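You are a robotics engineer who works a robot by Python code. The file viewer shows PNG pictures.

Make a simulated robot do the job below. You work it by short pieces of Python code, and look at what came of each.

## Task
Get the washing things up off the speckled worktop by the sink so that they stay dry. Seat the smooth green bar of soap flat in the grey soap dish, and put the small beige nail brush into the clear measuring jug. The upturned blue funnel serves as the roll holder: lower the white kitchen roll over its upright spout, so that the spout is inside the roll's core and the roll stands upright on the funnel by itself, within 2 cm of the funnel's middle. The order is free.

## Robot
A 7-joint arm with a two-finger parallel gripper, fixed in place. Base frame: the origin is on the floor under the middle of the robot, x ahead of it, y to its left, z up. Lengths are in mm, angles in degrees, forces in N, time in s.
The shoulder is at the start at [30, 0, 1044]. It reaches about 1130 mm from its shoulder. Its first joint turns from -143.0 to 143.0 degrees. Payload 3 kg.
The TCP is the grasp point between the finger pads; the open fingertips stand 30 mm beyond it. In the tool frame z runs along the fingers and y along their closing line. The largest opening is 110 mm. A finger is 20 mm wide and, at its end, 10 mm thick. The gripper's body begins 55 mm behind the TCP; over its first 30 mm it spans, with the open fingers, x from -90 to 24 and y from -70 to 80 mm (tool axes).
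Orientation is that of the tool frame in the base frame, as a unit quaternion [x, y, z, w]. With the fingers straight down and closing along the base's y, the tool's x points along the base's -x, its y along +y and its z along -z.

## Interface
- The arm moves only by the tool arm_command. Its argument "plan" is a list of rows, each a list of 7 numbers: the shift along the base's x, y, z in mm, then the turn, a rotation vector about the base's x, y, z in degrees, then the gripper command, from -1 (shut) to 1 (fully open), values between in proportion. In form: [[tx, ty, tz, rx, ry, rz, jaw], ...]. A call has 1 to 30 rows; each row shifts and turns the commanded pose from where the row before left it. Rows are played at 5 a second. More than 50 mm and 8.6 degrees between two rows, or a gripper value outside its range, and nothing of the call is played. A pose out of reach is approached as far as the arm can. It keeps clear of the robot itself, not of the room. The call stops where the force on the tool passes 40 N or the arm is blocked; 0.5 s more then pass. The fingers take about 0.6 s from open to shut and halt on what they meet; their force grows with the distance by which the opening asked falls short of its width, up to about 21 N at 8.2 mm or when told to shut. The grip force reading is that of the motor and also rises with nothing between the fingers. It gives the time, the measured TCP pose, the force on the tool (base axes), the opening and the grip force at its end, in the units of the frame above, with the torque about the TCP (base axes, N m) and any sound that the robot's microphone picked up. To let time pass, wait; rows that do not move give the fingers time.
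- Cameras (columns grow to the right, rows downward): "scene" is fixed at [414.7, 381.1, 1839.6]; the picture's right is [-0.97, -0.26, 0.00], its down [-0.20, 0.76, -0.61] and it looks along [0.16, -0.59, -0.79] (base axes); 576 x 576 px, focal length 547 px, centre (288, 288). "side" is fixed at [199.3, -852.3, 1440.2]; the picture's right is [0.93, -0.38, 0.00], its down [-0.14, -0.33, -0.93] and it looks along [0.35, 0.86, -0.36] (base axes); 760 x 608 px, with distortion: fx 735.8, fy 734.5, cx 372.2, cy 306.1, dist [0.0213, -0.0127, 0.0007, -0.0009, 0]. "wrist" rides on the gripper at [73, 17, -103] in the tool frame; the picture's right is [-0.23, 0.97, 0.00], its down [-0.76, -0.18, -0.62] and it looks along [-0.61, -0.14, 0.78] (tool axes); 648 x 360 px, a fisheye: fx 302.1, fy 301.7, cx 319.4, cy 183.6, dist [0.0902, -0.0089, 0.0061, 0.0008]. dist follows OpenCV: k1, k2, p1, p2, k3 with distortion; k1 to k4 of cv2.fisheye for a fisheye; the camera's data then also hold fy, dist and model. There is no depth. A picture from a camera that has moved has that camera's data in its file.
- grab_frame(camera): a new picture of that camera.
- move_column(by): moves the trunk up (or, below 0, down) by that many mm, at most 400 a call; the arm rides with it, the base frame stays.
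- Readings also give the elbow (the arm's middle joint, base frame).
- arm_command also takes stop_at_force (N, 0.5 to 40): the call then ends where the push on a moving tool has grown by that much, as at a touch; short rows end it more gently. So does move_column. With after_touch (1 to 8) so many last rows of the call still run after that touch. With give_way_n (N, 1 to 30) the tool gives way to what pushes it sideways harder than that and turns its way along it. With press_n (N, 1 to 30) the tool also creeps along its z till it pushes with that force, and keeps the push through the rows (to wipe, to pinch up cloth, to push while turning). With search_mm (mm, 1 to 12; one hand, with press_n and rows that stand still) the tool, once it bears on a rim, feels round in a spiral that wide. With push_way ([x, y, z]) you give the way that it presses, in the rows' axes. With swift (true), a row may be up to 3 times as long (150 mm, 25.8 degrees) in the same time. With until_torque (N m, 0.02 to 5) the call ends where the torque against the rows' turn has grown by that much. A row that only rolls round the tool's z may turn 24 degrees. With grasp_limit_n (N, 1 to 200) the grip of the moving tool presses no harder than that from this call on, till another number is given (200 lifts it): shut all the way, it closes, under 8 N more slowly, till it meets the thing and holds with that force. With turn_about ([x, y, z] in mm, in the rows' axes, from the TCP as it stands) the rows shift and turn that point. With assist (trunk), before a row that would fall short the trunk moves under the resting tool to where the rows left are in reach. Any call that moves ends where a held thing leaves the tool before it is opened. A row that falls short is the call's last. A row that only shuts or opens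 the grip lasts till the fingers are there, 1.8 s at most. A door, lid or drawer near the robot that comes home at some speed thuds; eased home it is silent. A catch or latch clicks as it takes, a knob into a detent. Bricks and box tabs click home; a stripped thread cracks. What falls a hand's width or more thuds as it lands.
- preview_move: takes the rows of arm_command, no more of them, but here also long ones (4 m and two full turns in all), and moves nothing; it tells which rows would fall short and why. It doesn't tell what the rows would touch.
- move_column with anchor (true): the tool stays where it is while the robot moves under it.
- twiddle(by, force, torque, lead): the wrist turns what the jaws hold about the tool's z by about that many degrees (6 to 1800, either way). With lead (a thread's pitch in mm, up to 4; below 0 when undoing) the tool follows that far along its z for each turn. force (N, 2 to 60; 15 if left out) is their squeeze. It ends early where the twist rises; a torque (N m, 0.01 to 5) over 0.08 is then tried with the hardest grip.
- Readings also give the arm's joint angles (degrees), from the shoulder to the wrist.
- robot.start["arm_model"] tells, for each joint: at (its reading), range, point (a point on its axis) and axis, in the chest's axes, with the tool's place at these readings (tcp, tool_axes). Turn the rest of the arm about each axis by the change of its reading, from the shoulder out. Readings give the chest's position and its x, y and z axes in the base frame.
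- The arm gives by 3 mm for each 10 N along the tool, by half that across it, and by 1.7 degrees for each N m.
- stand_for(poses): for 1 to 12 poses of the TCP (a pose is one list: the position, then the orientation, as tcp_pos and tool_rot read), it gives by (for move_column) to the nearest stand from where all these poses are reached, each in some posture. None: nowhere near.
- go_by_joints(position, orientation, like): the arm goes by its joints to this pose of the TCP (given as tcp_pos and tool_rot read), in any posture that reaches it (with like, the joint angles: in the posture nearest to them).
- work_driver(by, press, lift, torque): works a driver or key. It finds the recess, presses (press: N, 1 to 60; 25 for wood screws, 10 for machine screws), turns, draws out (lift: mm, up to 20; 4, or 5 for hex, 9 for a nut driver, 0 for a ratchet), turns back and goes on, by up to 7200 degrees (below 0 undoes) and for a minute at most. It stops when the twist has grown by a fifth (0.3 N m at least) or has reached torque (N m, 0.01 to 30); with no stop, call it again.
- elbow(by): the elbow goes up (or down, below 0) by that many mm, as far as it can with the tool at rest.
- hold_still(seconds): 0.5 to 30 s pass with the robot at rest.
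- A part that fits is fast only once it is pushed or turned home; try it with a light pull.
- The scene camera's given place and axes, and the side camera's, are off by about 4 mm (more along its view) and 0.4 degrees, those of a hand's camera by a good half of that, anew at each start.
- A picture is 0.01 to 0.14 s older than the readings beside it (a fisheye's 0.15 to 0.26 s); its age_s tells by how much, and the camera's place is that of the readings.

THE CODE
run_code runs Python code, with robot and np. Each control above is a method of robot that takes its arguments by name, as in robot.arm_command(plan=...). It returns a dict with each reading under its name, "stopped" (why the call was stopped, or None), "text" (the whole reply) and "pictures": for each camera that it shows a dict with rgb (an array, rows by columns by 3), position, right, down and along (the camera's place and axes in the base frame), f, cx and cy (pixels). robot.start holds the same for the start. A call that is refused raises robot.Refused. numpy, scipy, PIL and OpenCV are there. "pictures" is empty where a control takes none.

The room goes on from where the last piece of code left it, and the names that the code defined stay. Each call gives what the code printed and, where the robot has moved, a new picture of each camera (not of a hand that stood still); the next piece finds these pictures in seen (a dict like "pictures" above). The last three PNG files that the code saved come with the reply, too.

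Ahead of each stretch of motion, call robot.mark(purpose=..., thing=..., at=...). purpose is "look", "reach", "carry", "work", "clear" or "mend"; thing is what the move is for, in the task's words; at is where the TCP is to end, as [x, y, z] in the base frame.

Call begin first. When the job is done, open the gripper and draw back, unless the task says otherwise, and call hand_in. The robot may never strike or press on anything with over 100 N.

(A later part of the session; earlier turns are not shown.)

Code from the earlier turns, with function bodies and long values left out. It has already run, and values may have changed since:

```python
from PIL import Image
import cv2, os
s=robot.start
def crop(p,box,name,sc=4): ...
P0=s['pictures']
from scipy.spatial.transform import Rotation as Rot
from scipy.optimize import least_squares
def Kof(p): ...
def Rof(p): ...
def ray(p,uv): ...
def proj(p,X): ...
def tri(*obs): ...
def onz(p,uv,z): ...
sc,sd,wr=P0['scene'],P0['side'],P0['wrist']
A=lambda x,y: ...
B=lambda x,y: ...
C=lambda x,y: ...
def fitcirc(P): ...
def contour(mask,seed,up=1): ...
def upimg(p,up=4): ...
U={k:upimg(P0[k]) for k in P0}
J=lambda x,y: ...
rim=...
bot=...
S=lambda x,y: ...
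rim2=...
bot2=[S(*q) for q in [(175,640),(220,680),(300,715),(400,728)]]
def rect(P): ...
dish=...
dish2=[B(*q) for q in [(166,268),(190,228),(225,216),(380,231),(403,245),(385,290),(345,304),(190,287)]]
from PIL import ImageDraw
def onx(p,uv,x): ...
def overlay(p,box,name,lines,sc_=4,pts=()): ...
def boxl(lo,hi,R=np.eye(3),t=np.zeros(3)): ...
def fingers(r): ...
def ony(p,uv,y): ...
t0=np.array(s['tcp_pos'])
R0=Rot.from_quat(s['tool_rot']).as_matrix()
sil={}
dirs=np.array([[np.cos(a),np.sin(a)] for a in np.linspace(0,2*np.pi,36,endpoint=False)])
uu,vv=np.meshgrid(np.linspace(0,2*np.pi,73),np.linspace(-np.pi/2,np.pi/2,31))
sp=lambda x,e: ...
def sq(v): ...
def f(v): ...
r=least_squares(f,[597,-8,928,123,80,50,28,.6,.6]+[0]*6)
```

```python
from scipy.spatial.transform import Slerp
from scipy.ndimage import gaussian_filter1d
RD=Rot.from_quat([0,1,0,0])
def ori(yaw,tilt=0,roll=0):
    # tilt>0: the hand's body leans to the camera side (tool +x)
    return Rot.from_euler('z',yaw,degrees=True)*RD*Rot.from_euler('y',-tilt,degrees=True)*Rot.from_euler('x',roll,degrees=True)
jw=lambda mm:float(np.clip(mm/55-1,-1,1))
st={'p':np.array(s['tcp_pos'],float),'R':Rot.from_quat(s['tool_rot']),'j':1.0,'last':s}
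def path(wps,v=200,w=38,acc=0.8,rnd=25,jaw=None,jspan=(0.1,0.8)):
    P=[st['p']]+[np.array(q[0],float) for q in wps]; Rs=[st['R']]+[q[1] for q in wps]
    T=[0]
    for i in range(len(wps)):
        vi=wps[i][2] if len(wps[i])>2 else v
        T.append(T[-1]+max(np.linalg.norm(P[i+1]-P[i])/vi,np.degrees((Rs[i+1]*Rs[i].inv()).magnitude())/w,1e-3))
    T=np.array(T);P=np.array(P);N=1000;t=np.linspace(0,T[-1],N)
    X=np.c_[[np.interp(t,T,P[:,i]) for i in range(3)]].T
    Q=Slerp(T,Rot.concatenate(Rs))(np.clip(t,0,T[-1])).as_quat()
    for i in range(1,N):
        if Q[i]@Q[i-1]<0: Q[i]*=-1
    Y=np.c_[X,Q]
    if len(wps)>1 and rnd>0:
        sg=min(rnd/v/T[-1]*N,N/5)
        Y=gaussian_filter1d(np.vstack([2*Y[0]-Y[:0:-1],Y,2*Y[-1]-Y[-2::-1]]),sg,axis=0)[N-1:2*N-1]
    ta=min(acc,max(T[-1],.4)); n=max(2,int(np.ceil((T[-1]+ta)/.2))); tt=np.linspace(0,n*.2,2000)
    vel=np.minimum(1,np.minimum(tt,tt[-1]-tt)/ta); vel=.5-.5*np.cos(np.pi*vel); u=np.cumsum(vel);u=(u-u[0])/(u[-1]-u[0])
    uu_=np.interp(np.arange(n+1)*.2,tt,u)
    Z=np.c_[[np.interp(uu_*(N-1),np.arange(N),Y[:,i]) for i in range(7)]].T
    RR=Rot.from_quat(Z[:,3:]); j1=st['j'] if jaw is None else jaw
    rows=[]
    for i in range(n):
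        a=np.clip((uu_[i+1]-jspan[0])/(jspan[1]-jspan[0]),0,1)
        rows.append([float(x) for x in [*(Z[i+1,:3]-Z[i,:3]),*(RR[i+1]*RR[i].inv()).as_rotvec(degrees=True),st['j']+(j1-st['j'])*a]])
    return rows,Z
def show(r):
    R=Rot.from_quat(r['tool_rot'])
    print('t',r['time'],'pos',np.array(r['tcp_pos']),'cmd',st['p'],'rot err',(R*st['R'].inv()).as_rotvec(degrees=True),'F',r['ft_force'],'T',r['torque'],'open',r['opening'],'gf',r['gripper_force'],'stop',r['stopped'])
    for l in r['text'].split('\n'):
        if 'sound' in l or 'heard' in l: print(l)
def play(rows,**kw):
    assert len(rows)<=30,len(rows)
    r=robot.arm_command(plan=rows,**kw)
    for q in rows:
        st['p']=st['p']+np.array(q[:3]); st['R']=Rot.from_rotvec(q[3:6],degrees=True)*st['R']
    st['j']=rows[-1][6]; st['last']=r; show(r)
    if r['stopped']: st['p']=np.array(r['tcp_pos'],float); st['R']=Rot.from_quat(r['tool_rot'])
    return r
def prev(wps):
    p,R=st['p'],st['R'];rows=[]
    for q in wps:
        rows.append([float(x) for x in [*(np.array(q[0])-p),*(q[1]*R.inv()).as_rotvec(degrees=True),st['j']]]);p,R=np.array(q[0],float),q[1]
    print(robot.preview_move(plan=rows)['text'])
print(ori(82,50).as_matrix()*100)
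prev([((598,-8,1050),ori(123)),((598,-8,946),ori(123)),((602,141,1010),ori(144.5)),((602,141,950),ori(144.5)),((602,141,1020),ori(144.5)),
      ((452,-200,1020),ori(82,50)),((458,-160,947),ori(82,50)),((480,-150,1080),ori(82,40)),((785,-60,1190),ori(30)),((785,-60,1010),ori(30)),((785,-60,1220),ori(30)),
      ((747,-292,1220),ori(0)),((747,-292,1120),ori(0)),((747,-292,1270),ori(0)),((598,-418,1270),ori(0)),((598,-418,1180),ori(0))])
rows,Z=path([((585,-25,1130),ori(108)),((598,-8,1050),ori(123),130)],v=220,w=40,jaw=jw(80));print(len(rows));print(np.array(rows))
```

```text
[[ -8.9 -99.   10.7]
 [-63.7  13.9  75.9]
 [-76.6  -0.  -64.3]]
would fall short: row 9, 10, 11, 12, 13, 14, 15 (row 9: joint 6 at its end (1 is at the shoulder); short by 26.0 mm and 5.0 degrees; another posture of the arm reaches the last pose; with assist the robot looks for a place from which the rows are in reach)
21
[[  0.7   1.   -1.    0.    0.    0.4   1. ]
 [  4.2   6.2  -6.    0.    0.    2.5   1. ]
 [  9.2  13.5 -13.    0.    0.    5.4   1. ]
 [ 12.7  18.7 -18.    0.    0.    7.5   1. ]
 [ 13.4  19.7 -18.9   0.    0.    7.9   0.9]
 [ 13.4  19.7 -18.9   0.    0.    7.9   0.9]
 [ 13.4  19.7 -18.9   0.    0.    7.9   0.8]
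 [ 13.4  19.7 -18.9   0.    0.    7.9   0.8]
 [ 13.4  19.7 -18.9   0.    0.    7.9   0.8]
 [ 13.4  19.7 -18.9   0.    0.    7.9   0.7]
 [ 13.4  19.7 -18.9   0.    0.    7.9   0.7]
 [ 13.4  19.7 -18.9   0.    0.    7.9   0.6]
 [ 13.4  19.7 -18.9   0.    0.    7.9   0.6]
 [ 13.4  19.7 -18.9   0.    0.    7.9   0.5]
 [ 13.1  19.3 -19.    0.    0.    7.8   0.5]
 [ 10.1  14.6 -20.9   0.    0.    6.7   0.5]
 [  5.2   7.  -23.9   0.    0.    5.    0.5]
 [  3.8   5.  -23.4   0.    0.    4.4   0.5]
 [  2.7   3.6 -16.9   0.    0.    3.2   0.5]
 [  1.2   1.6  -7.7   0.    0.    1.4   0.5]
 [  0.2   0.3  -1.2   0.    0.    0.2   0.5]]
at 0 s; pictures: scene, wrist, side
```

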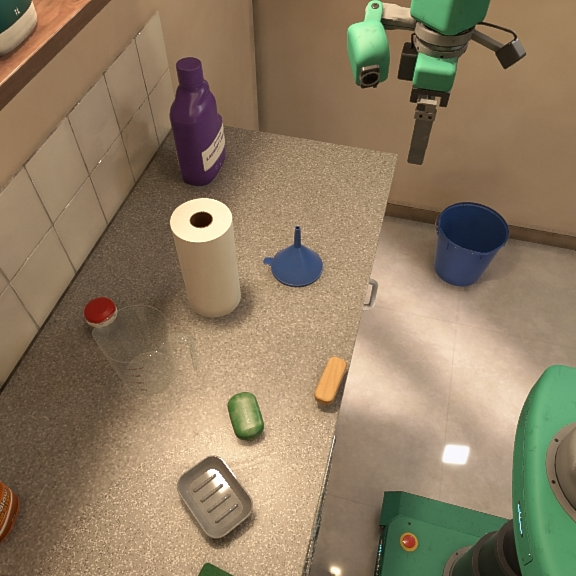

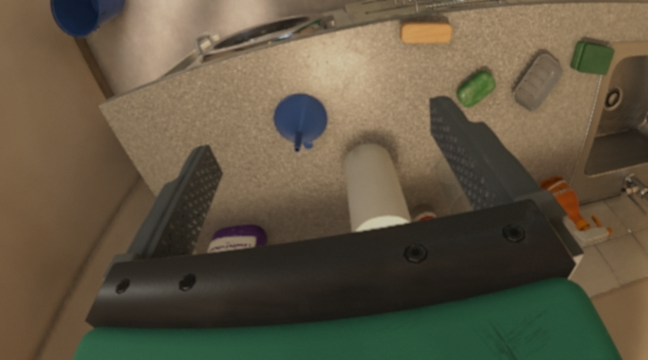

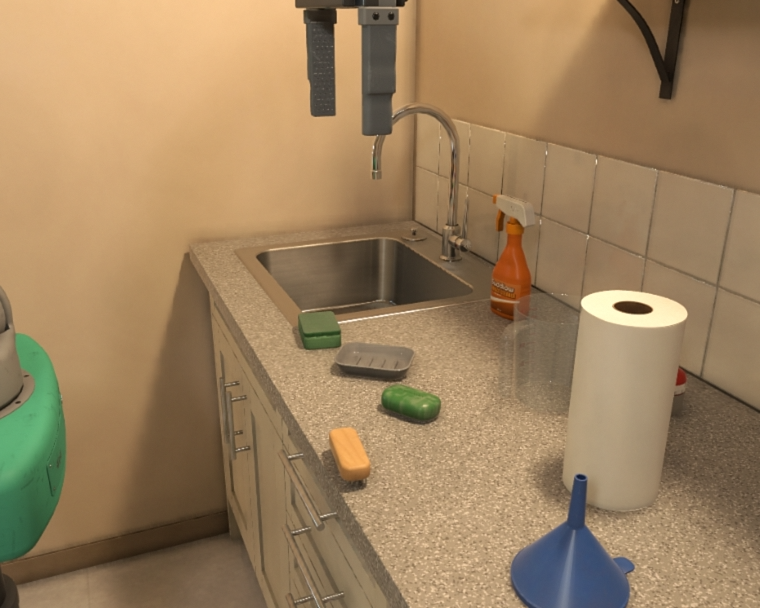

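```python
am=s['arm_model'];AX=np.array(am['axis']);PT=np.array(am['point']);AT=np.array(am['at']);RG=np.array(am['range'])
print(np.linalg.norm(AX,axis=1))
def fk(q,cz=1128.0,pts=False):
    R=Rot.identity();t=np.zeros(3);out=[]
    for i in range(7):
        out.append(R.apply(PT[i])+t)
        Ri=Rot.from_rotvec(AX[i]*(q[i]-AT[i]),degrees=True)
        t=R.apply(PT[i]-Ri.apply(PT[i]))+t;R=R*Ri
    c=np.array([0.2,-1,cz])
    if pts: return np.array(out)+c
    return R.apply(am['tcp'])+t+c,R*Rot.from_matrix(np.array(am['tool_axes']).T)
def ik(p,R,q0=AT,cz=1128.0,lim=False):
    def f(q):
        a,b=fk(q,cz);return np.r_[a-p,(b*R.inv()).as_rotvec(degrees=True)*5,q[2]*.05]
    r=least_squares(f,q0); return r.x
for cz in (1128,1195):
    print(cz)
    for p,R in [((598,-8,946),ori(123)),((458,-160,947),ori(82,50)),((785,-60,1190),ori(30)),((785,-60,1160),ori(30)),((785,-60,1160),ori(30,10)),((785,-60,1010),ori(30)),((747,-292,1200),ori(0)),((747,-292,1120),ori(0)),((747,-292,1270),ori(0)),((712,-242,1200),ori(70)),((712,-242,1270),ori(70)),((598,-418,1270),ori(0)),((570,-360,1270),ori(55)),((598,-418,1180),ori(0))]:
        q=ik(np.array(p),R,cz=cz);print(p,q,fk(q,cz,True)[3])
print(robot.stand_for(poses=[[785,-60,1170,*ori(30).as_quat()],[747,-292,1200,*ori(0).as_quat()],[598,-418,1270,*ori(0).as_quat()]])['text'])
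```

```text
[1. 3. 2. 4. 1. 3. 1.]
1128
(598, -8, 946) [   0.5   22.2   -0.    12.9   -0.    20.5 -123.5] [ 460.4   -6.8 1341.1]
(458, -160, 947) [  44.6   24.4   -0.    16.9   39.    25.9 -148.8] [ 338.8 -308.5 1294.3]
(785, -60, 1190) [  3.8  22.5   0.3  -3.3  -0.3  39.3 -34.5] [ 460.   -34.4 1336.1]
(785, -60, 1160) [  3.8  23.2   0.3  -3.3  -0.2  38.6 -34.5] [ 462.3  -34.6 1319.1]
(785, -60, 1160) [  5.   23.3   1.1  -3.3   5.6  36.7 -34.5] [ 460.8  -51.2 1317.8]
(785, -60, 1010) [  3.8  27.3   0.3  -3.3  -0.1  34.7 -34.5] [ 463.1  -34.8 1232. ]
(747, -292, 1200) [ 21.4  22.3   0.3  -3.3  -0.3  38.9 -22.1] [ 429.1 -162.8 1340.2]
(747, -292, 1120) [ 21.4  24.3   0.3  -3.3  -0.2  37.1 -22.1] [ 433.7 -164.7 1295.2]
(747, -292, 1270) [ 21.4  20.5   0.3  -3.3  -0.3  40.3 -22.2] [ 421.5 -159.7 1378.1]
(712, -242, 1200) [ 18.8  22.    0.3  -3.3  -0.3  40.7 -89.5] [ 435.3 -144.  1344.8]
(712, -242, 1270) [ 18.8  20.2   0.3  -3.3  -0.4  42.1 -89.5] [ 426.7 -141.  1384.5]
(598, -418, 1270) [ 35.6  20.1   0.3  -3.3  -0.4  42.8 -36.3] [ 368.7 -249.4 1386.9]
(570, -360, 1270) [ 33.4  18.7   0.   -1.3  -0.   43.  -88.4] [ 371.7 -229.1 1415. ]
(598, -418, 1180) [ 35.6  22.5   0.3  -3.3  -0.3  40.9 -36.3] [ 378.  -256.3 1334.5]
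1195
(598, -8, 946) [   0.5   25.1   -0.    11.2   -0.    20.  -123.5] [ 466.2   -6.9 1344.9]
(458, -160, 947) [  44.6   27.5    0.    14.5   38.9   26.1 -148.5] [ 337.5 -307.1 1293.7]
(785, -60, 1190) [  3.8  24.2   0.3  -3.3  -0.2  37.7 -34.5] [ 464.2  -34.8 1364.7]
(785, -60, 1160) [  3.8  25.    0.3  -3.3  -0.2  37.  -34.5] [ 464.9  -34.9 1347.3]
(785, -60, 1160) [  5.1  25.1   1.1  -3.3   5.6  35.  -34.9] [ 463.3  -51.5 1345. ]
(785, -60, 1010) [  3.8  29.    0.3  -3.3  -0.   32.7 -34.5] [ 457.6  -34.4 1260.6]
(747, -292, 1200) [ 21.4  24.    0.3  -3.3  -0.2  37.4 -22.1] [ 433.3 -164.6 1369.6]
(747, -292, 1120) [ 21.4  26.1   0.3  -3.3  -0.1  35.4 -22.1] [ 434.1 -164.9 1323.8]
(747, -292, 1270) [ 21.4  22.2   0.3  -3.3  -0.3  39.  -22.1] [ 428.8 -162.7 1408.9]
(712, -242, 1200) [ 18.8  23.9   0.3  -3.3  -0.2  39.1 -89.5] [ 440.1 -145.8 1372.2]
(712, -242, 1270) [ 18.8  22.    0.3  -3.3  -0.3  40.7 -89.5] [ 435.  -144.  1413.6]
(598, -418, 1270) [ 35.6  21.9   0.3  -3.3  -0.3  41.4 -36.3] [ 376.1 -254.9 1415.2]
(570, -360, 1270) [ 33.4  18.2   0.    3.7  -0.   36.9 -88.4] [ 368.5 -227.1 1491.7]
(598, -418, 1180) [ 35.6  24.4   0.3  -3.3  -0.2  39.2 -36.3] [ 381.3 -258.8 1360.9]
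by: None
at 0 s; pictures: scene, wrist, side
```

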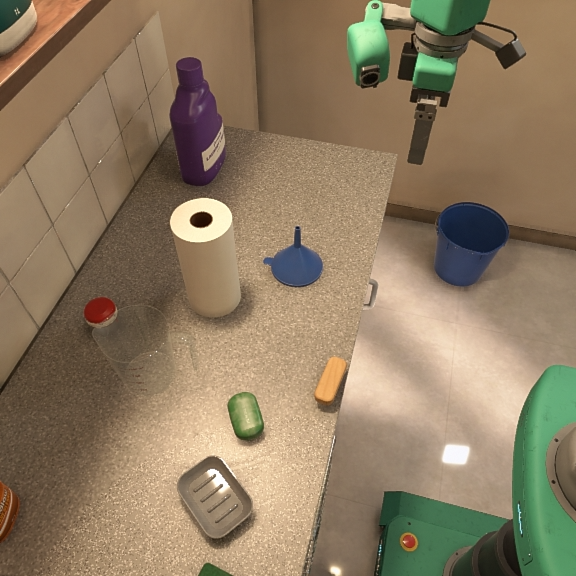

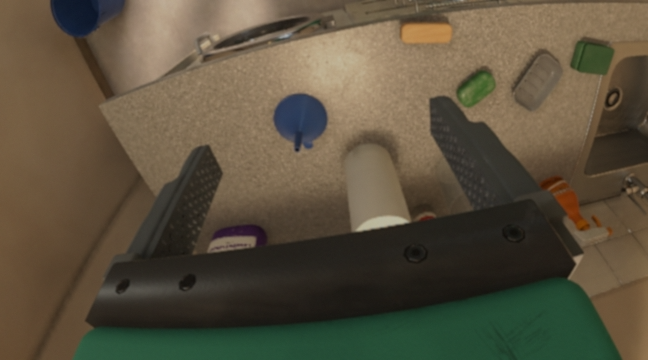

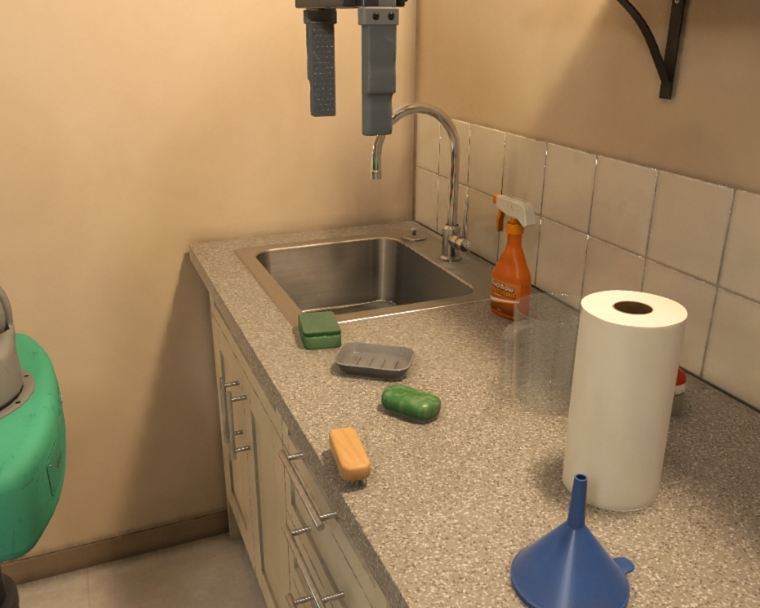

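```python
def ikp(p,R,cz):
    q=ik(np.array(p,float),R,q0=np.array([10,18,0,10,0,28,-60.]),cz=cz);a,b=fk(q,cz);return q,round(float(np.linalg.norm(a-p)),1)
base=[((598,-8,1050),ori(123)),((598,-8,946),ori(123)),((602,141,1010),ori(144.5)),((602,141,950),ori(144.5)),((602,141,1020),ori(144.5)),
      ((478,-10,1020),ori(82,-45)),((472,-58,950),ori(82,-45)),((490,-58,1080),ori(70,-30))]
for tl in (28,30,32,35):
    R=ori(-3.5,tl); g=np.array([805,-48,1008.]); p=g-R.apply([0,0,22])
    print(tl,p,ikp(p,R,1128),ikp(p+[0,0,150],R,1128))
    prev(base+[(p+[0,0,150],R),(p,R)])
# roll: tool y points to the robot (yaw 70.4); lean about tool x
for rl in (12,14,16,18):
    R=ori(70.4,0,rl); p=np.array([712,-242,1135.])
    print(rl,R.apply([0,0,100]),ikp(p,R,1195),ikp(p+[-10,3,60],R,1195),robot.stand_for(poses=[[*p,*R.as_quat()],[*(p+[-10,3,60]),*R.as_quat()]])['text'])
for z in (1260,1275,1290,1305):
    print(z,ikp((567.5,-360,z),ori(56),1195),robot.stand_for(poses=[[567.5,-360,z,*ori(56).as_quat()]])['text'])
```

```text
28 [ 794.7  -47.4 1027.4] (array([ 3.3, 26.9, -0. , -2. , -0.1, 26.5,  0.2]), 0.0) (array([ 3.2, 23.2,  0.1, -3.3, -0.1, 31.9,  0.1]), 0.0)
every row is in reach
30 [ 794.   -47.3 1027.1] (array([ 3.3, 25.6,  0. ,  1. , -0.1, 23.2,  0.2]), 0.0) (array([ 3.3, 21.1,  0. ,  1. , -0.1, 27.5,  0.2]), 0.0)
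every row is in reach
32 [ 793.4  -47.3 1026.7] (array([ 3.3, 24.9, -0. ,  2.5, -0.1, 21. ,  0.3]), 0.0) (array([ 3.3, 20.4, -0. ,  2.8, -0.1, 25.3,  0.2]), 0.0)
every row is in reach
35 [ 792.4  -47.2 1026. ] (array([ 3.2, 24.3, -0. ,  4.3, -0.2, 18.3,  0.3]), 0.0) (array([ 3.3, 19.6,  0. ,  4.7, -0.2, 22.5,  0.3]), 0.0)
every row is in reach
12 [ 19.6  -7.  -97.8] (array([ 18.8,  25.8,   0.3,  -3.3,  -0.2,  34.5, -89.9]), 2.6) (array([ 19.3,  22.2,   0. ,   0.4,  -0.1,  33.3, -89.7]), 0.0) by: 0.0
14 [ 22.8  -8.1 -97. ] (array([ 19.3,  24.5,  -0. ,  -0.6,  -0.1,  31.6, -89.7]), 0.0) (array([ 19.3,  21.3,   0. ,   2.3,  -0.1,  30.9, -89.7]), 0.0) by: 0.0
16 [ 26.   -9.2 -96.1] (array([ 19.2,  23.5,  -0. ,   1.7,  -0.1,  29. , -89.7]), 0.0) (array([ 19.3,  20.7,  -0. ,   3.7,  -0.1,  29. , -89.7]), 0.0) by: 0.0
18 [ 29.1 -10.4 -95.1] (array([ 19.2,  22.8,  -0. ,   3.2,  -0.1,  27. , -89.7]), 0.0) (array([ 19.3,  20.2,   0. ,   4.9,  -0.1,  27.3, -89.7]), 0.0) by: 0.0
1260 (array([ 33.5,  18.2,   0. ,   4.4,  -0. ,  36. , -89.6]), 0.0) by: 0.0
1275 (array([ 33.5,  18. ,  -0. ,   3.9,  -0. ,  36.9, -89.6]), 0.0) by: 0.0
1290 (array([ 33.5,  17.8,   0. ,   3.2,  -0. ,  37.9, -89.6]), 0.0) by: 0.0
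1305 (array([ 33.5,  17.8,   0. ,   2.4,  -0. ,  39. , -89.6]), 0.0) by: 0.0
at 0 s; pictures: scene, wrist, side
```

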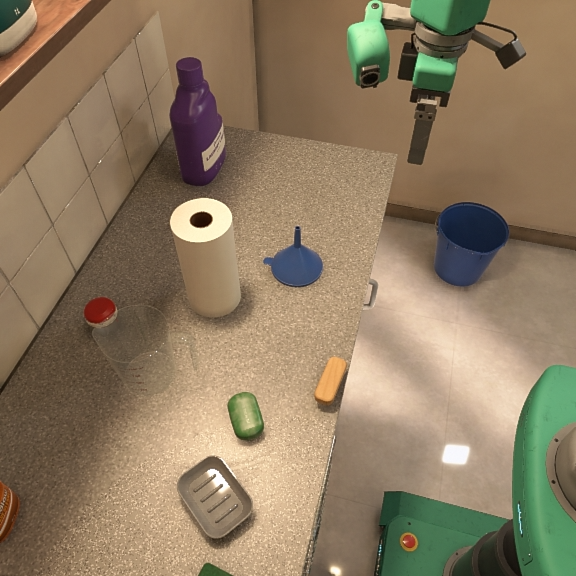

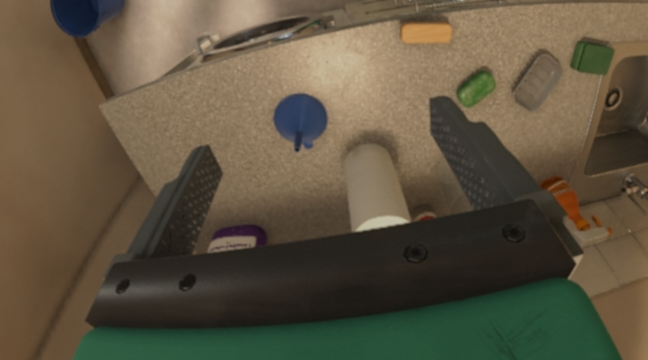

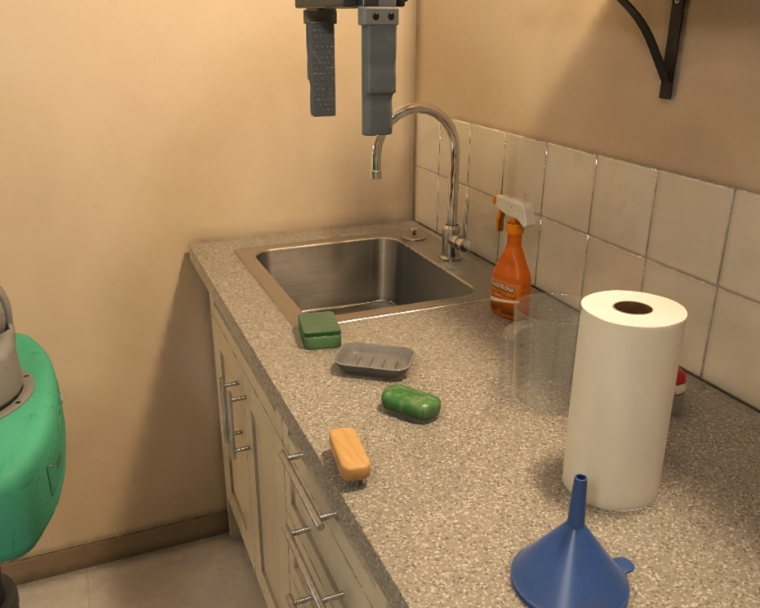

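```python
robot.mark(purpose="reach",thing="green bar of soap",at=[598,-8,947])
rows,Z=path([((585,-25,1125),ori(108)),((598,-8,1040),ori(123),130)],v=220,w=40,jaw=jw(78))
r=play(rows); print(r['text'])
```

```text
t 5.2 pos [ 598.7   -6.3 1041. ] cmd [ 598.   -8. 1040.] rot err [ 0.1  0.1 -0.1] F [1.0, -0.3, -0.2] T [-0.03, 0.02, 0.0] open 77.9 gf 0.0 stop None
time: 5.2
tcp_pos: [598.7, -6.3, 1041.0]
tool_rot: [0.878, -0.478, -0.001, 0.0]
ft_force: [1.0, -0.3, -0.2]
torque: [-0.03, 0.02, 0.0]
opening: 77.9
gripper_force: 0.0
joint angles: [-5.9, 13.6, 6.8, 21.4, -12.7, 17.8, -118.3]
elbow: [425.4, -17.0, 1444.1]
joints allow a turn about the tool's z of: [310.0, -60.0]
trunk travel left (down, up): [-423.0, 67.0]
chest position: [0.6, -1.0, 1128.0]
chest axes: [[1.0, 0.0, -0.0007], [0.0, 1.0, 0.0], [0.0007, 0.0, 1.0]]
at 5 s; pictures: scene, wrist, side
```

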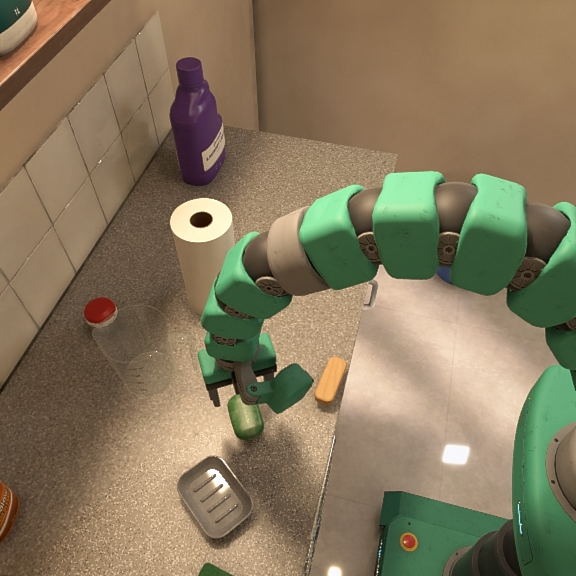

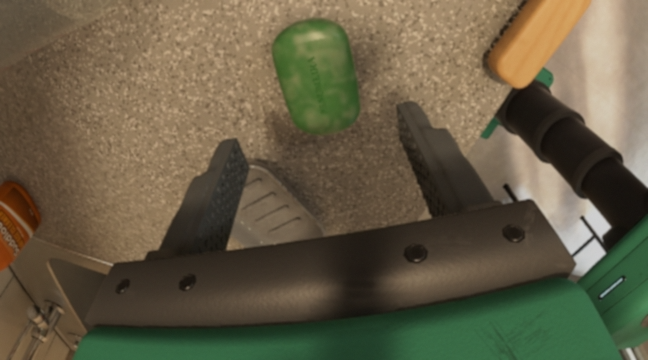

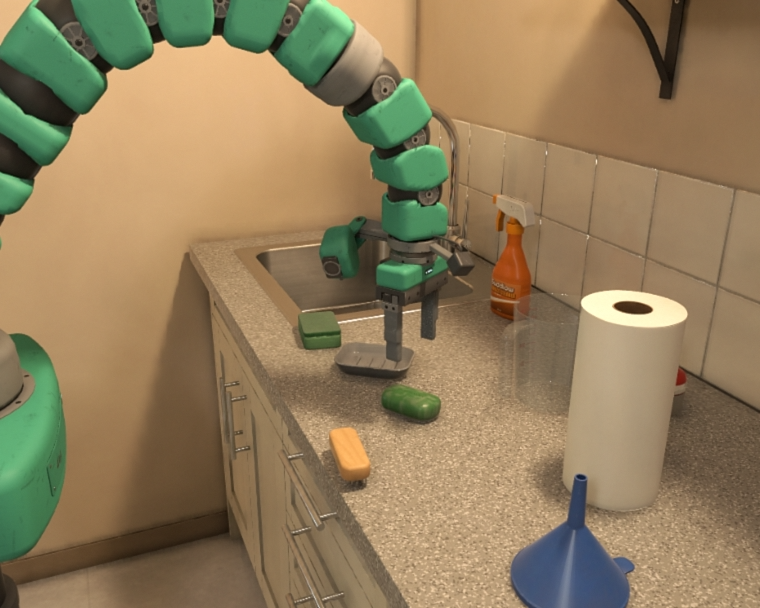

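```python
P1={k:dict(v) for k,v in seen.items()}; r1=r
print({a:b for a,b in P1['wrist'].items() if a!='rgb'})
def rectify(p,x0,x1,y0,y1,z,res=1.0):
    xs=np.arange(x0,x1,res);ys=np.arange(y0,y1,res);X,Y=np.meshgrid(xs,ys)
    uv=proj(p,np.c_[X.ravel(),Y.ravel(),np.full(X.size,z)]).astype(np.float32).reshape(*X.shape,2)
    return cv2.remap(p['rgb'],uv[...,0],uv[...,1],cv2.INTER_CUBIC)
ims=[rectify(p,420,900,-500,250,912) for p in (sc,sd,wr,P1['wrist'])]
Image.fromarray(np.hstack(ims)[::-1]).save('a.png')
im1=overlay(P1['side'],(360,270,460,380),None,fingers(r1),7)
im2=overlay(P1['scene'],(180,330,290,440),None,fingers(r1),7)
Image.fromarray(np.hstack([np.array(im1),np.array(im2)])).save('b.png')
overlay(P1['wrist'],(130,0,648,260),'c.png',fingers(r1),3)
```

```text
{'position': array([ 624.1,  -77.6, 1141.2]), 'right': array([-0.9, -0.3,  0. ]), 'down': array([-0.3,  0.7,  0.6]), 'along': array([-0.2,  0.6, -0.8]), 'f': 302.1, 'cx': 319.4, 'cy': 183.6, 'fy': 301.7, 'dist': array([ 0.1, -0. ,  0. ,  0. ]), 'model': 'fisheye', 'age_s': 0.221}
at 5 s; pictures: a.png, b.png, c.png
```

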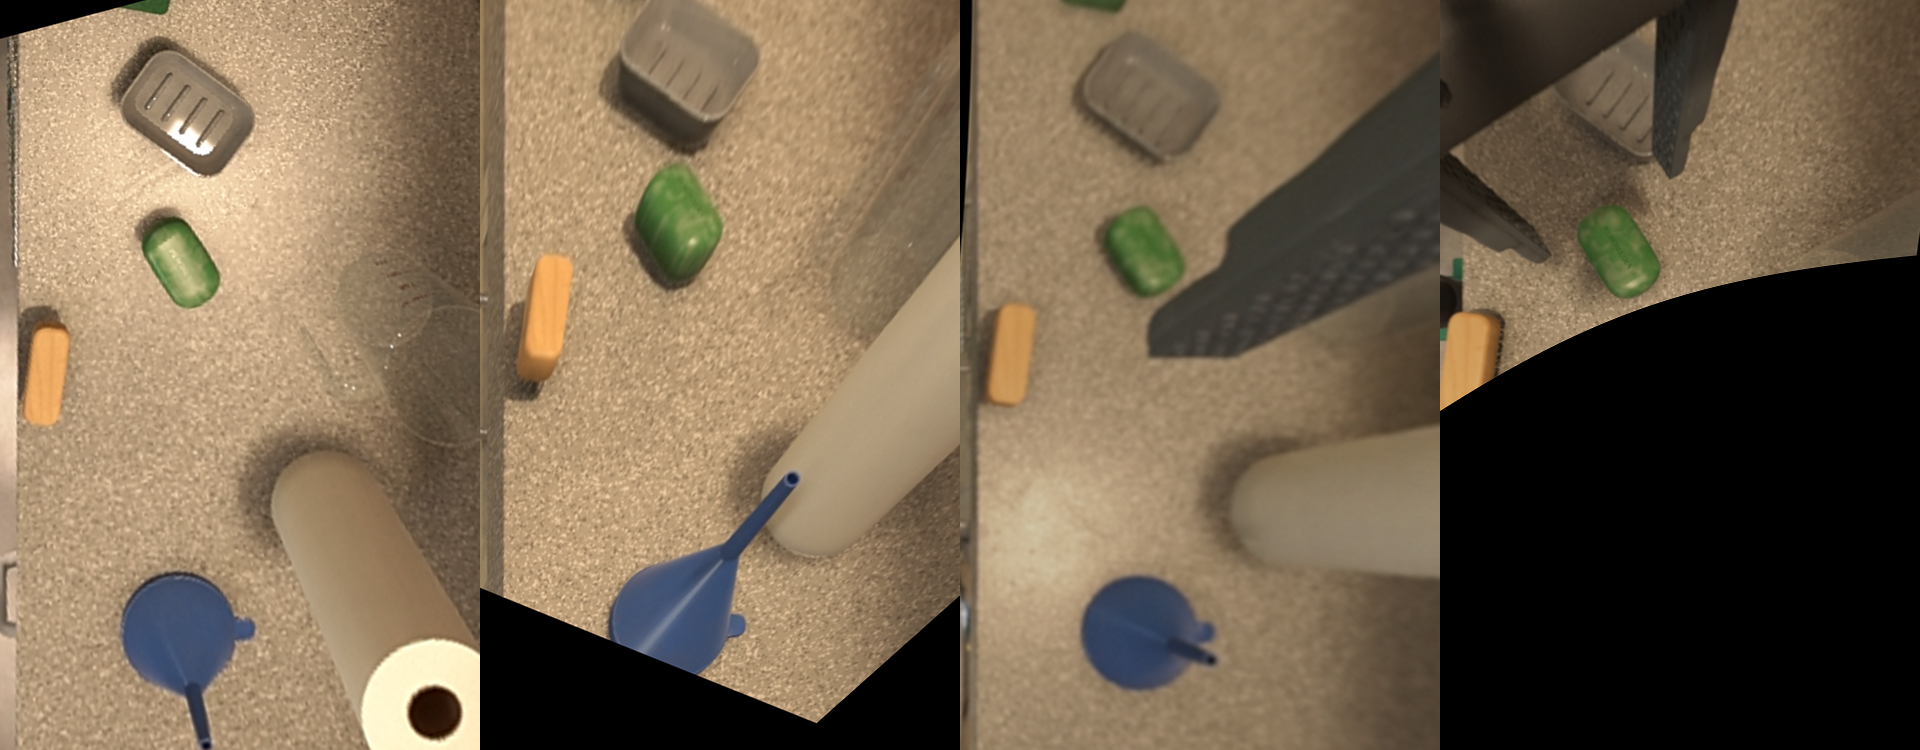

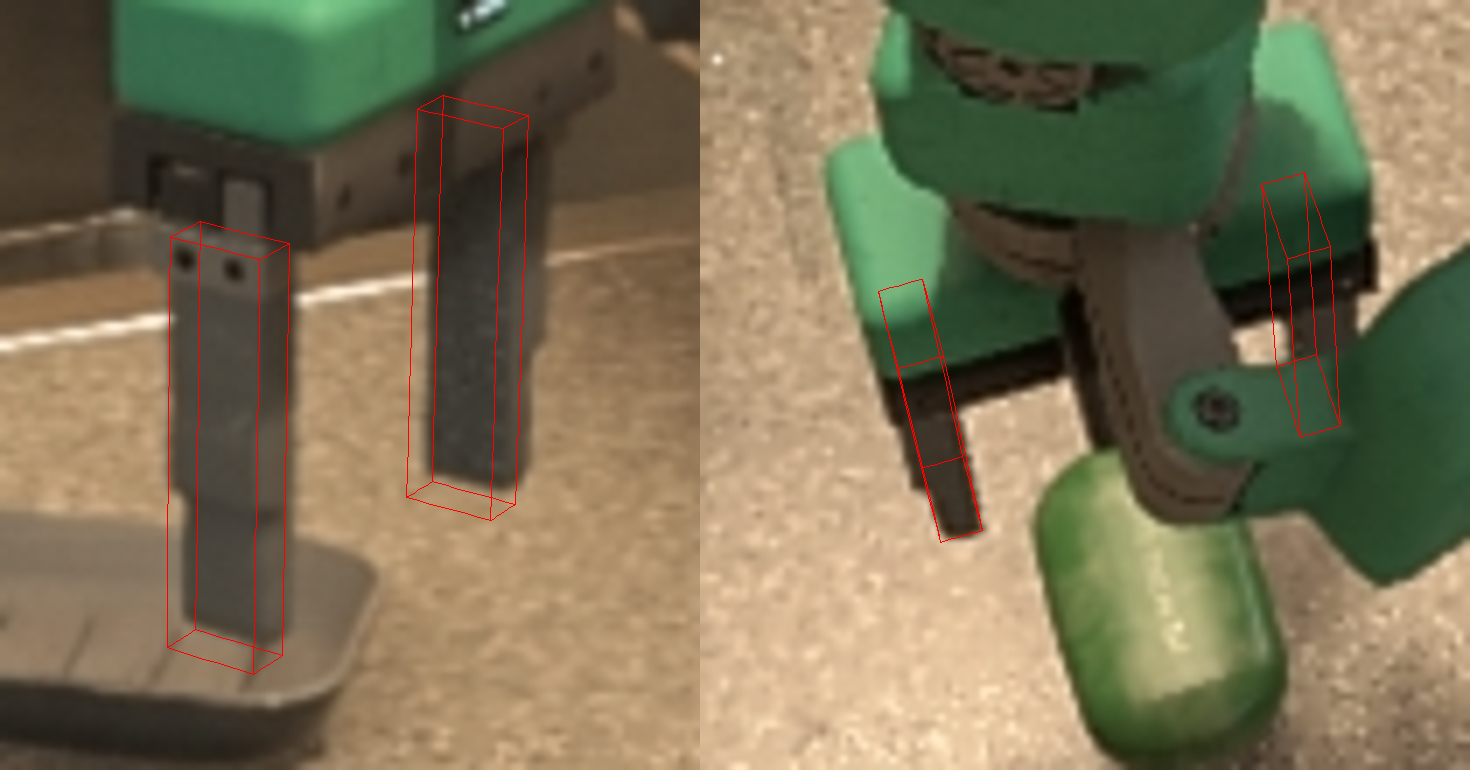

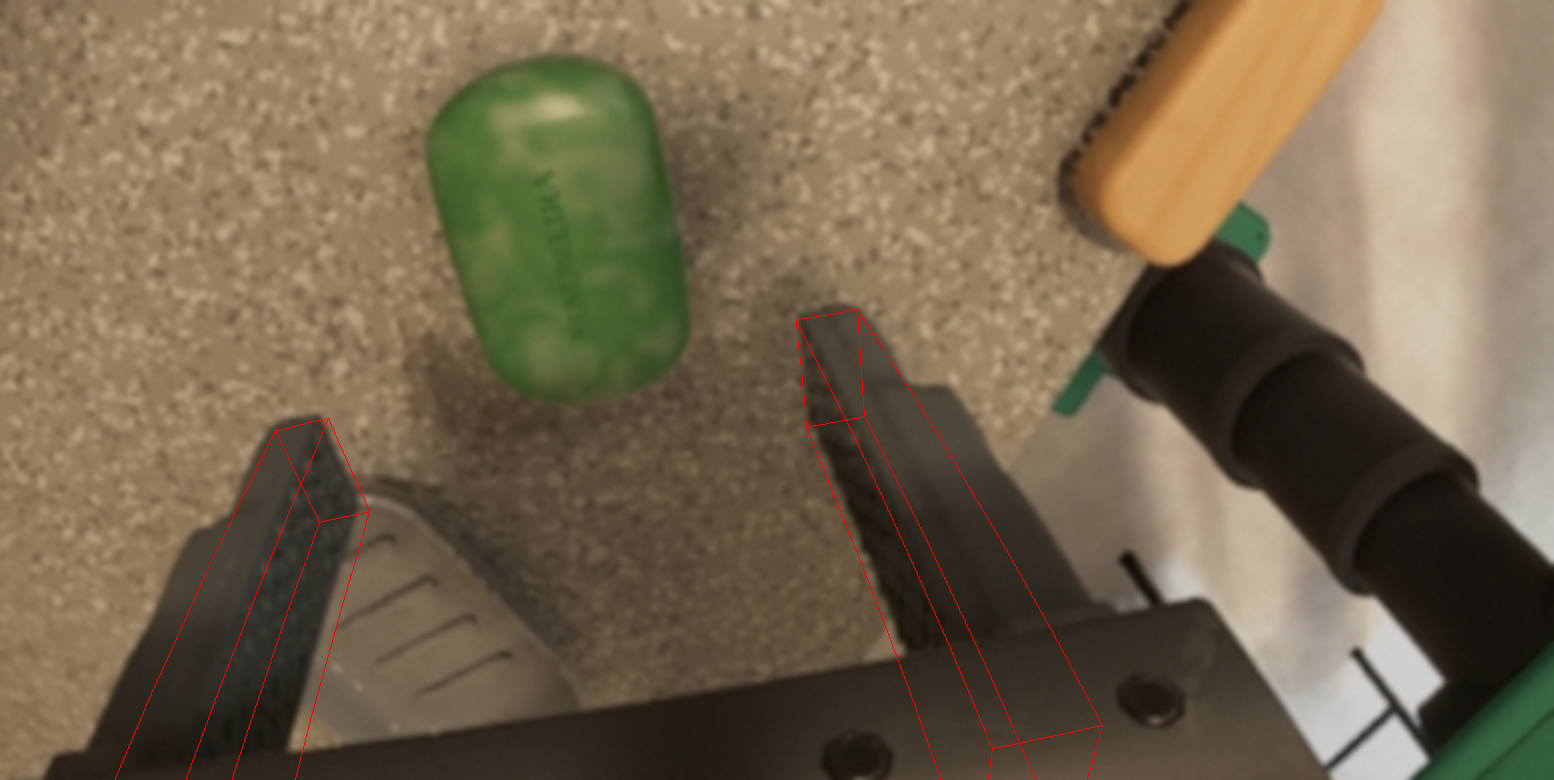

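```python
def bp(im,s1=1.2,s2=4):
    g=np.log(im.astype(np.float32).mean(2)+5); b=cv2.GaussianBlur(g,(0,0),s1)-cv2.GaussianBlur(g,(0,0),s2)
    return np.clip(b/np.sqrt(cv2.GaussianBlur(b*b,(0,0),8)+1e-6),-3,3)
def match(pa,pb,z=912,reg=(440,1040,-700,260),h=24,srch=18,thr=.45,step=30):
    a=rectify(pa,*reg,z);b=rectify(pb,*reg,z);A_=bp(a);B_=bp(b);out=[]
    def ok(im):
        f=im.astype(float)+1; return ((f[...,0]/f[...,1]>1.03)&(f[...,0]/f[...,1]<1.32)&(f[...,0]/f[...,2]<1.85)&(f[...,0]>50))
    oa,ob=ok(a),ok(b)
    for y in range(h+srch,a.shape[0]-h-srch,step):
        for x in range(h+srch,a.shape[1]-h-srch,step):
            if oa[y-h:y+h+1,x-h:x+h+1].mean()<.97 or ob[y-h:y+h+1,x-h:x+h+1].mean()<.95: continue
            m=cv2.matchTemplate(B_[y-h-srch:y+h+srch+1,x-h-srch:x+h+srch+1],A_[y-h:y+h+1,x-h:x+h+1],cv2.TM_CCOEFF_NORMED)
            _,mx,_,(i,j)=cv2.minMaxLoc(m)
            m2=m.copy();m2[max(0,j-4):j+5,max(0,i-4):i+5]=0
            if mx<thr or m2.max()>.7*mx or min(i,j)<1 or max(i,j)>=2*srch: continue
            dx=i-srch+.5*(m[j,i-1]-m[j,i+1])/(m[j,i-1]-2*mx+m[j,i+1]);dy=j-srch+.5*(m[j-1,i]-m[j+1,i])/(m[j-1,i]-2*mx+m[j+1,i])
            X=np.array([reg[0]+x,reg[2]+y,z]);out.append((*proj(pa,X),*proj(pb,X+[dx,dy,0]),dx,dy,mx))
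    return np.array(out)
pairs=[]
for ka,pa,kb,pb in (('scene',sc,'side',sd),('scene',sc,'wrist',wr),('scene',sc,'wrist',P1['wrist']),('side',sd,'wrist',P1['wrist']),('side',sd,'wrist',wr),('wrist',wr,'wrist',P1['wrist'])):
    m=match(pa,pb); print(ka,kb,len(m),np.median(m[:,4:6],0) if len(m) else None)
    if len(m)>2: pairs.append((ka,pa,kb,pb,m))
def adj(p,v):
    q=dict(p);M=Rof(p);q['position']=np.array(p['position'])+v[:3]@M
    M2=Rot.from_rotvec(v[3:6],degrees=True).as_matrix()@M;q['right'],q['down'],q['along']=M2;return q
IDX={'scene':0,'side':6,'wrist':12}
def tp(r,x): return Rot.from_quat(r['tool_rot']).apply(x)+np.array(r['tcp_pos'])
# known points: (cam, pic, X, pixel offset seen minus nominal)
known=[('side',sd,tp(s,[0,-60,30]),(4.3,-8.2)),('side',sd,tp(s,[0,60,30]),(3.4,-7.0)),('side',sd,tp(r1,[0,44,30]),(1.9,-4.2)),('side',sd,tp(r1,[0,-44,30]),(2.3,-4.0)),
       ('scene',sc,tp(s,[0,60,30]),(0.2,0.1)),('scene',sc,tp(r1,[0,-44,30]),(-0.1,0.2)),
       ('wrist',P1['wrist'],tp(r1,[10,39,30]),(0,-1.2)),('wrist',P1['wrist'],tp(r1,[10,-39,30]),(-.3,-1.2)),('wrist',wr,tp(s,[10,55,30]),(0,2.5)),('wrist',wr,tp(s,[10,-55,30]),(-1.5,3))]
def fba(v):
    g=lambda k,p:adj(p,v[IDX[k]:IDX[k]+6]);out=[]
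    for ka,pa,kb,pb,m in pairs:
        out+=list(((onz(g(ka,pa),m[:,:2],v[18])-onz(g(kb,pb),m[:,2:4],v[18]))[:,:2]/.7*min(1,np.sqrt(20/len(m)))).ravel())
    for k,p,X,o in known: out+=list((proj(g(k,p),X)-proj(p,X)-o)/(2.0 if k=='wrist' else .8))
    out+=list(v[:18]/np.array([3,3,6,.3,.3,.3]*2+[1.5,1.5,2,.2,.2,.2]))
    return out
ba=least_squares(fba,[0]*18+[912],loss='soft_l1');V=ba.x
with np.printoptions(precision=2): print(V,np.std(ba.fun),ba.fun[-38:])
def cal(P): return {k:adj(p,V[IDX[k]:IDX[k]+6]) for k,p in P.items()}
C0=cal(P0);C1=cal(P1);ZT=V[18]
print('spout tip',tri((C0['scene'],A(713,143)),(C0['side'],B(902,622)),(C0['wrist'],C(141,448))))
print('roll top',tri((C0['scene'],A(424,118)),(C0['side'],B(1059,112))))
for rr,p in ((s,wr),(r1,P1['wrist'])): print((p['position']-np.array(rr['tcp_pos']))@Rot.from_quat(rr['tool_rot']).as_matrix())
```

```text
scene side 167 [9.8 6.1]
scene wrist 191 [-0.5 -4.2]
scene wrist 66 [ 3.8 -2.1]
side wrist 57 [ -7.1 -11.1]
side wrist 117 [-8.7 -8.8]
wrist wrist 34 [4.7 1.9]
[  0.37  -2.02  -1.18   0.04   0.1   -0.02  -3.36   3.41   1.04   0.2   -0.07  -0.04   0.57  -0.84   1.07   0.16  -0.1   -0.07 909.49] 0.189402204657336 [-0.82  0.55 -0.85  0.03 -0.36 -1.05 -1.05 -1.15  0.36  1.3   1.23  0.53 -0.58  0.71 -1.    0.92 -0.43 -1.21 -0.45 -1.17  0.12 -0.67 -0.2   0.15
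  0.33 -0.08 -1.12  1.14  0.17  0.66 -0.24 -0.13  0.38 -0.56  0.54  0.8  -0.49 -0.34]
spout tip (array([ 599.2, -381.6, 1034.8]), array([0.7, 0.3, 0.4]))
roll top (array([ 748.6, -258.4, 1139.8]), array([0.1, 0.1]))
[  71.6   17.  -102. ]
[  73.5   17.5 -100.3]
at 5 s; pictures: none, as the robot has not moved
```

```python
def silh(p,box,fn):
    I=upimg(p); m=np.zeros(I.shape[:2],bool); b=np.array(box)*4
    m[b[1]:b[3],b[0]:b[2]]=True; m&=fn(I)
    m=cv2.morphologyEx(m.astype(np.uint8),cv2.MORPH_OPEN,np.ones((7,7),np.uint8))
    cs,_=cv2.findContours(m,cv2.RETR_EXTERNAL,cv2.CHAIN_APPROX_NONE)
    return (max(cs,key=cv2.contourArea).reshape(-1,2)+.5)/4-.5
green=lambda I:(I[...,1]-I[...,0])/(I[...,1]+I[...,0]+1)>0.02
obs=[(C0['scene'],silh(sc,(220,385,270,445),green)),(C0['side'],silh(sd,(375,378,448,428),green)),(C0['wrist'],silh(wr,(452,65,500,112),green)),(C1['wrist'],silh(P1['wrist'],(260,10,370,145),green))]
def fitsq(obs,v0):
    def f(v): return np.concatenate([(proj(p,sq(v))@dirs.T).max(0)-(c@dirs.T).max(0) for p,c in obs])
    r=least_squares(f,v0,loss='soft_l1')
    with np.printoptions(precision=2): print(r.x,np.std(r.fun))
    return r.x
soap=fitsq(obs,[597,-8,924,123,80,50,28,.6,.6])
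def hull3(p,X):
    uv=proj(p,X).astype(np.float32);i=cv2.convexHull(uv,returnPoints=False).ravel();return X[np.r_[i,i[0]]]
ims=[overlay(C0['side'],(330,330,450,430),None,[hull3(C0['side'],sq(soap))],8),overlay(C0['scene'],(170,445,270,545),None,[],8)]
Image.fromarray(np.hstack([np.array(i) for i in ims])).save('a.png')
for z in (926,929,932): print(z,rect(onz(C0['scene'],dish,z)),rect(onz(C0['side'],dish2,z)))
ribs=[A(405,932),A(464,886),A(426,962),A(486,916),A(447,993),A(508,946),A(469,1024),A(530,977)]
W=lambda x,y:(130+x/3-.5,y/3-.5)
print(tri((C0['scene'],A(530,977)),(C1['wrist'],W(507,657))),tri((C0['scene'],A(486,916)),(C1['wrist'],W(432,581))))
print(onz(C0['scene'],ribs,914).mean(0),rect(onz(C0['scene'],ribs,914)))
orange=lambda I:((I[...,0]-I[...,2])/(I[...,0]+1)>.5)&(I[...,0]>90)
obsb=[(C0['scene'],silh(sc,(310,350,352,412),orange)),(C0['side'],silh(sd,(322,420,378,490),orange)),(C0['wrist'],silh(wr,(395,15,460,50),orange))]
brush=fitsq(obsb,[466,-111,932,82,95,35,18,.3,.3])
ims=[overlay(C0['side'],(310,410,390,500),None,[hull3(C0['side'],sq(brush))],8),overlay(C0['scene'],(300,335,365,425),None,[hull3(C0['scene'],sq(brush))],8),overlay(C1['wrist'],(475,0,595,90),None,[hull3(C1['wrist'],sq(brush))],8)]
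Image.fromarray(np.hstack([np.array(i) for i in ims])).save('b.png')
```

```text
code5:20: RuntimeWarning: divide by zero encountered in power
  sp=lambda x,e:np.sign(x)*np.abs(x)**e
code5:20: RuntimeWarning: invalid value encountered in multiply
  sp=lambda x,e:np.sign(x)*np.abs(x)**e
[598.97  -7.96 925.67 122.77  84.07  55.62  22.07   0.46   0.61] 0.516492499088582
926 [605.5 139.3 121.5  87.6 144.5] [609.4 152.4 120.7  93.9 144.5]
929 [604.9 140.1 121.1  87.3 144.5] [606.9 146.6 120.   93.4 144.5]
932 [604.2 140.9 120.7  87.  144.5] [604.5 140.7 119.3  92.8 144.5]
(array([567.2, 142.8, 915.4]), array([0.1, 0.1])) (array([601.1, 117.7, 915.4]), array([0.4, 0.4]))
[605.2 139.7 914. ] [605.2 139.8  64.1  40.3 144.1]
[ 466.06 -111.35  933.17   82.18   94.88   38.44   29.17    0.51    0.44] 0.3155480284558004
at 5 s; pictures: a.png
```

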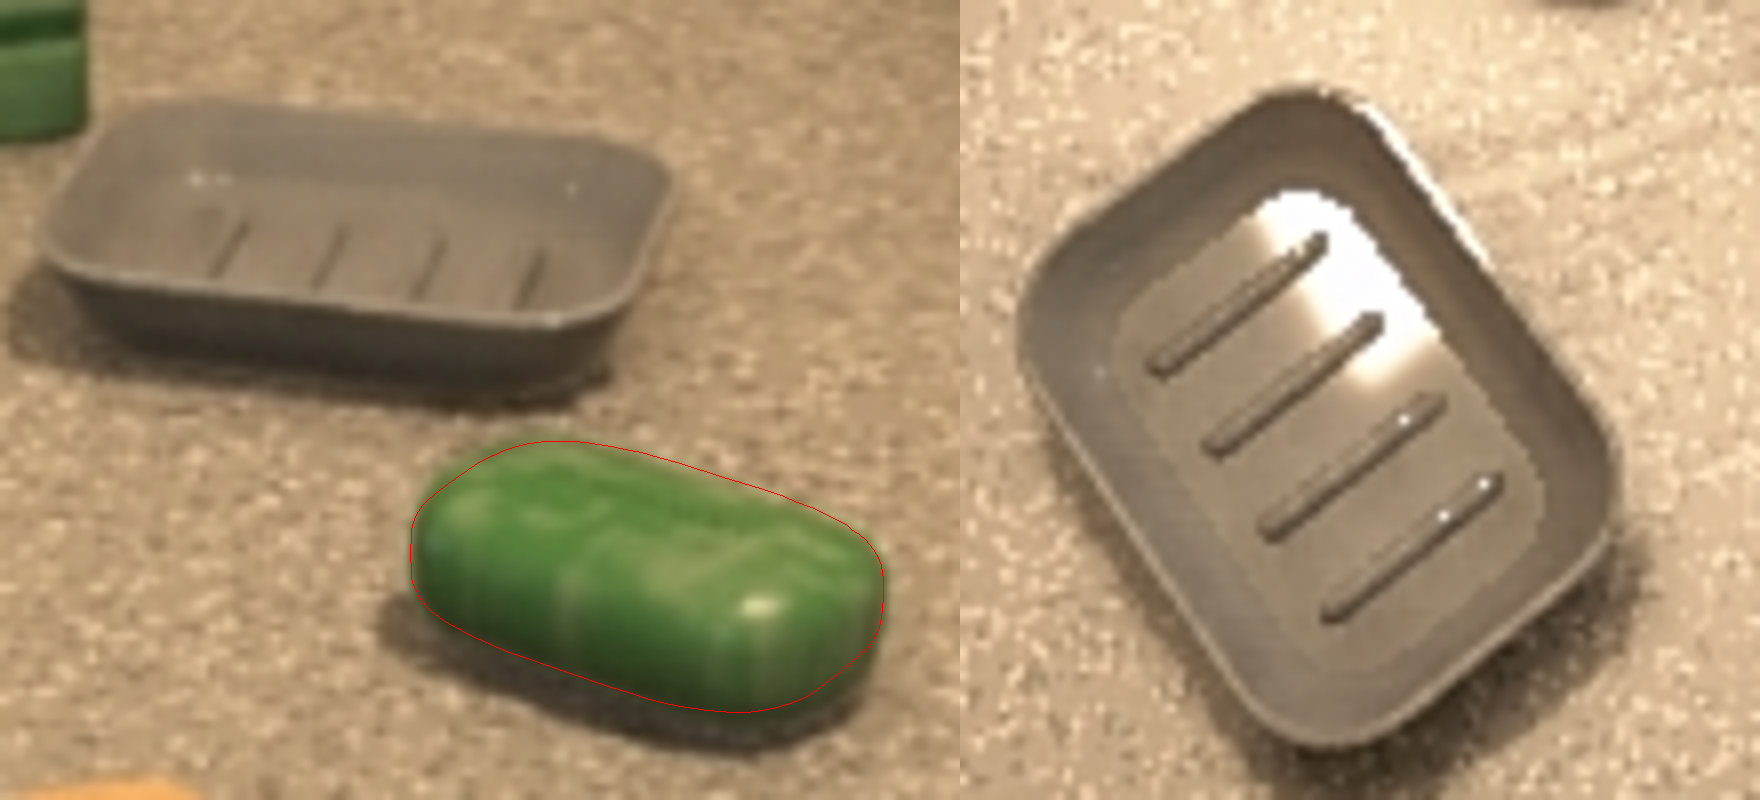

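```python
robot.mark(purpose="reach",thing="green bar of soap",at=[599,-8,949])
rows,Z=path([((598.8,-8.3,949),ori(123))],v=110,acc=.6)
rows+=[[0,0,0,0,0,0,-1]]
r=play(rows,grasp_limit_n=15); r2=r
```

```text
t 8.7 pos [598.8  -7.4 949.7] cmd [598.8  -8.3 949. ] rot err [-0.1  0.2 -0.1] F [0.1, 0.3, -1.0] T [0.0, 0.01, 0.01] open 54.9 gf 12.2 stop None
at 9 s; pictures: scene, wrist, side
```

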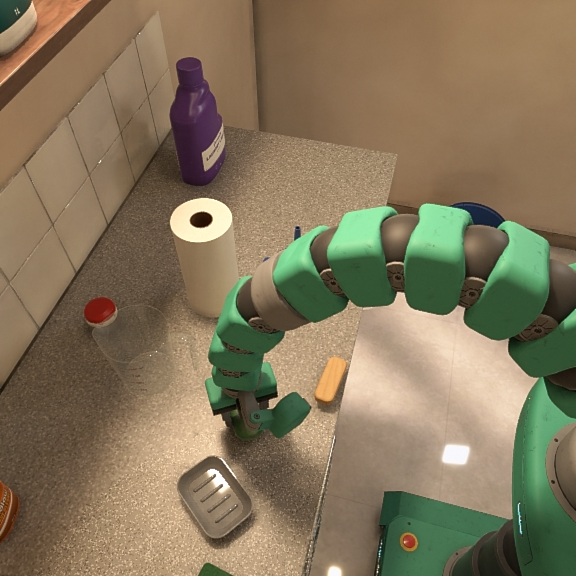

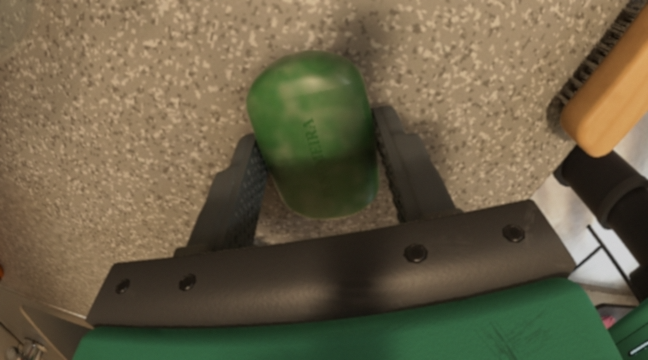

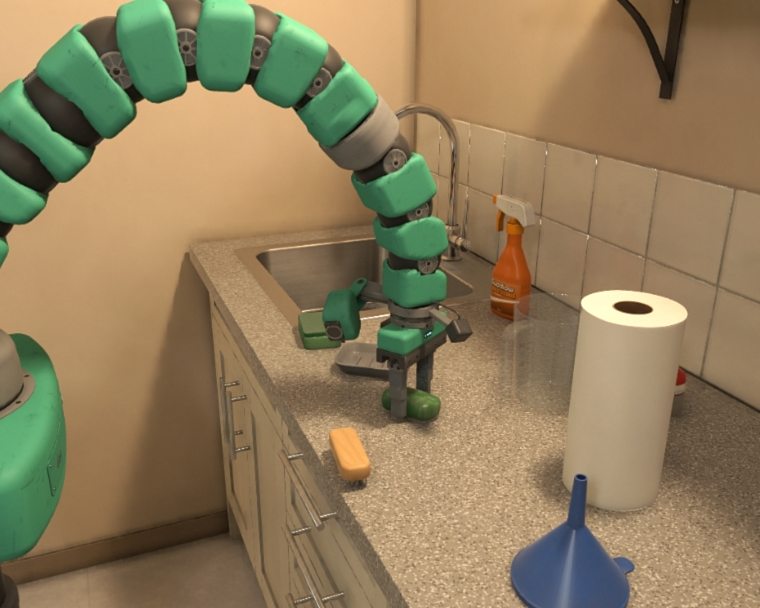

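```python
P2={k:dict(v) for k,v in seen.items()};C2=cal(P2)
robot.mark(purpose="carry",thing="green bar of soap into the grey soap dish",at=[604.5,140.5,955])
rows,Z=path([((599,-4,1005),ori(124),110),((604.3,138,1008),ori(144.5)),((604.3,140.3,982),ori(144.7),90)],v=160,acc=.6,rnd=22)
r=play(rows); r3=r
```

```text
t 11.4 pos [603.9 141.8 983.6] cmd [604.3 140.3 982. ] rot err [-0.2 -0.3 -0.3] F [0.4, 0.6, -0.5] T [0.01, 0.02, -0.04] open 54.9 gf 11.8 stop None
at 11 s; pictures: scene, wrist, side
```

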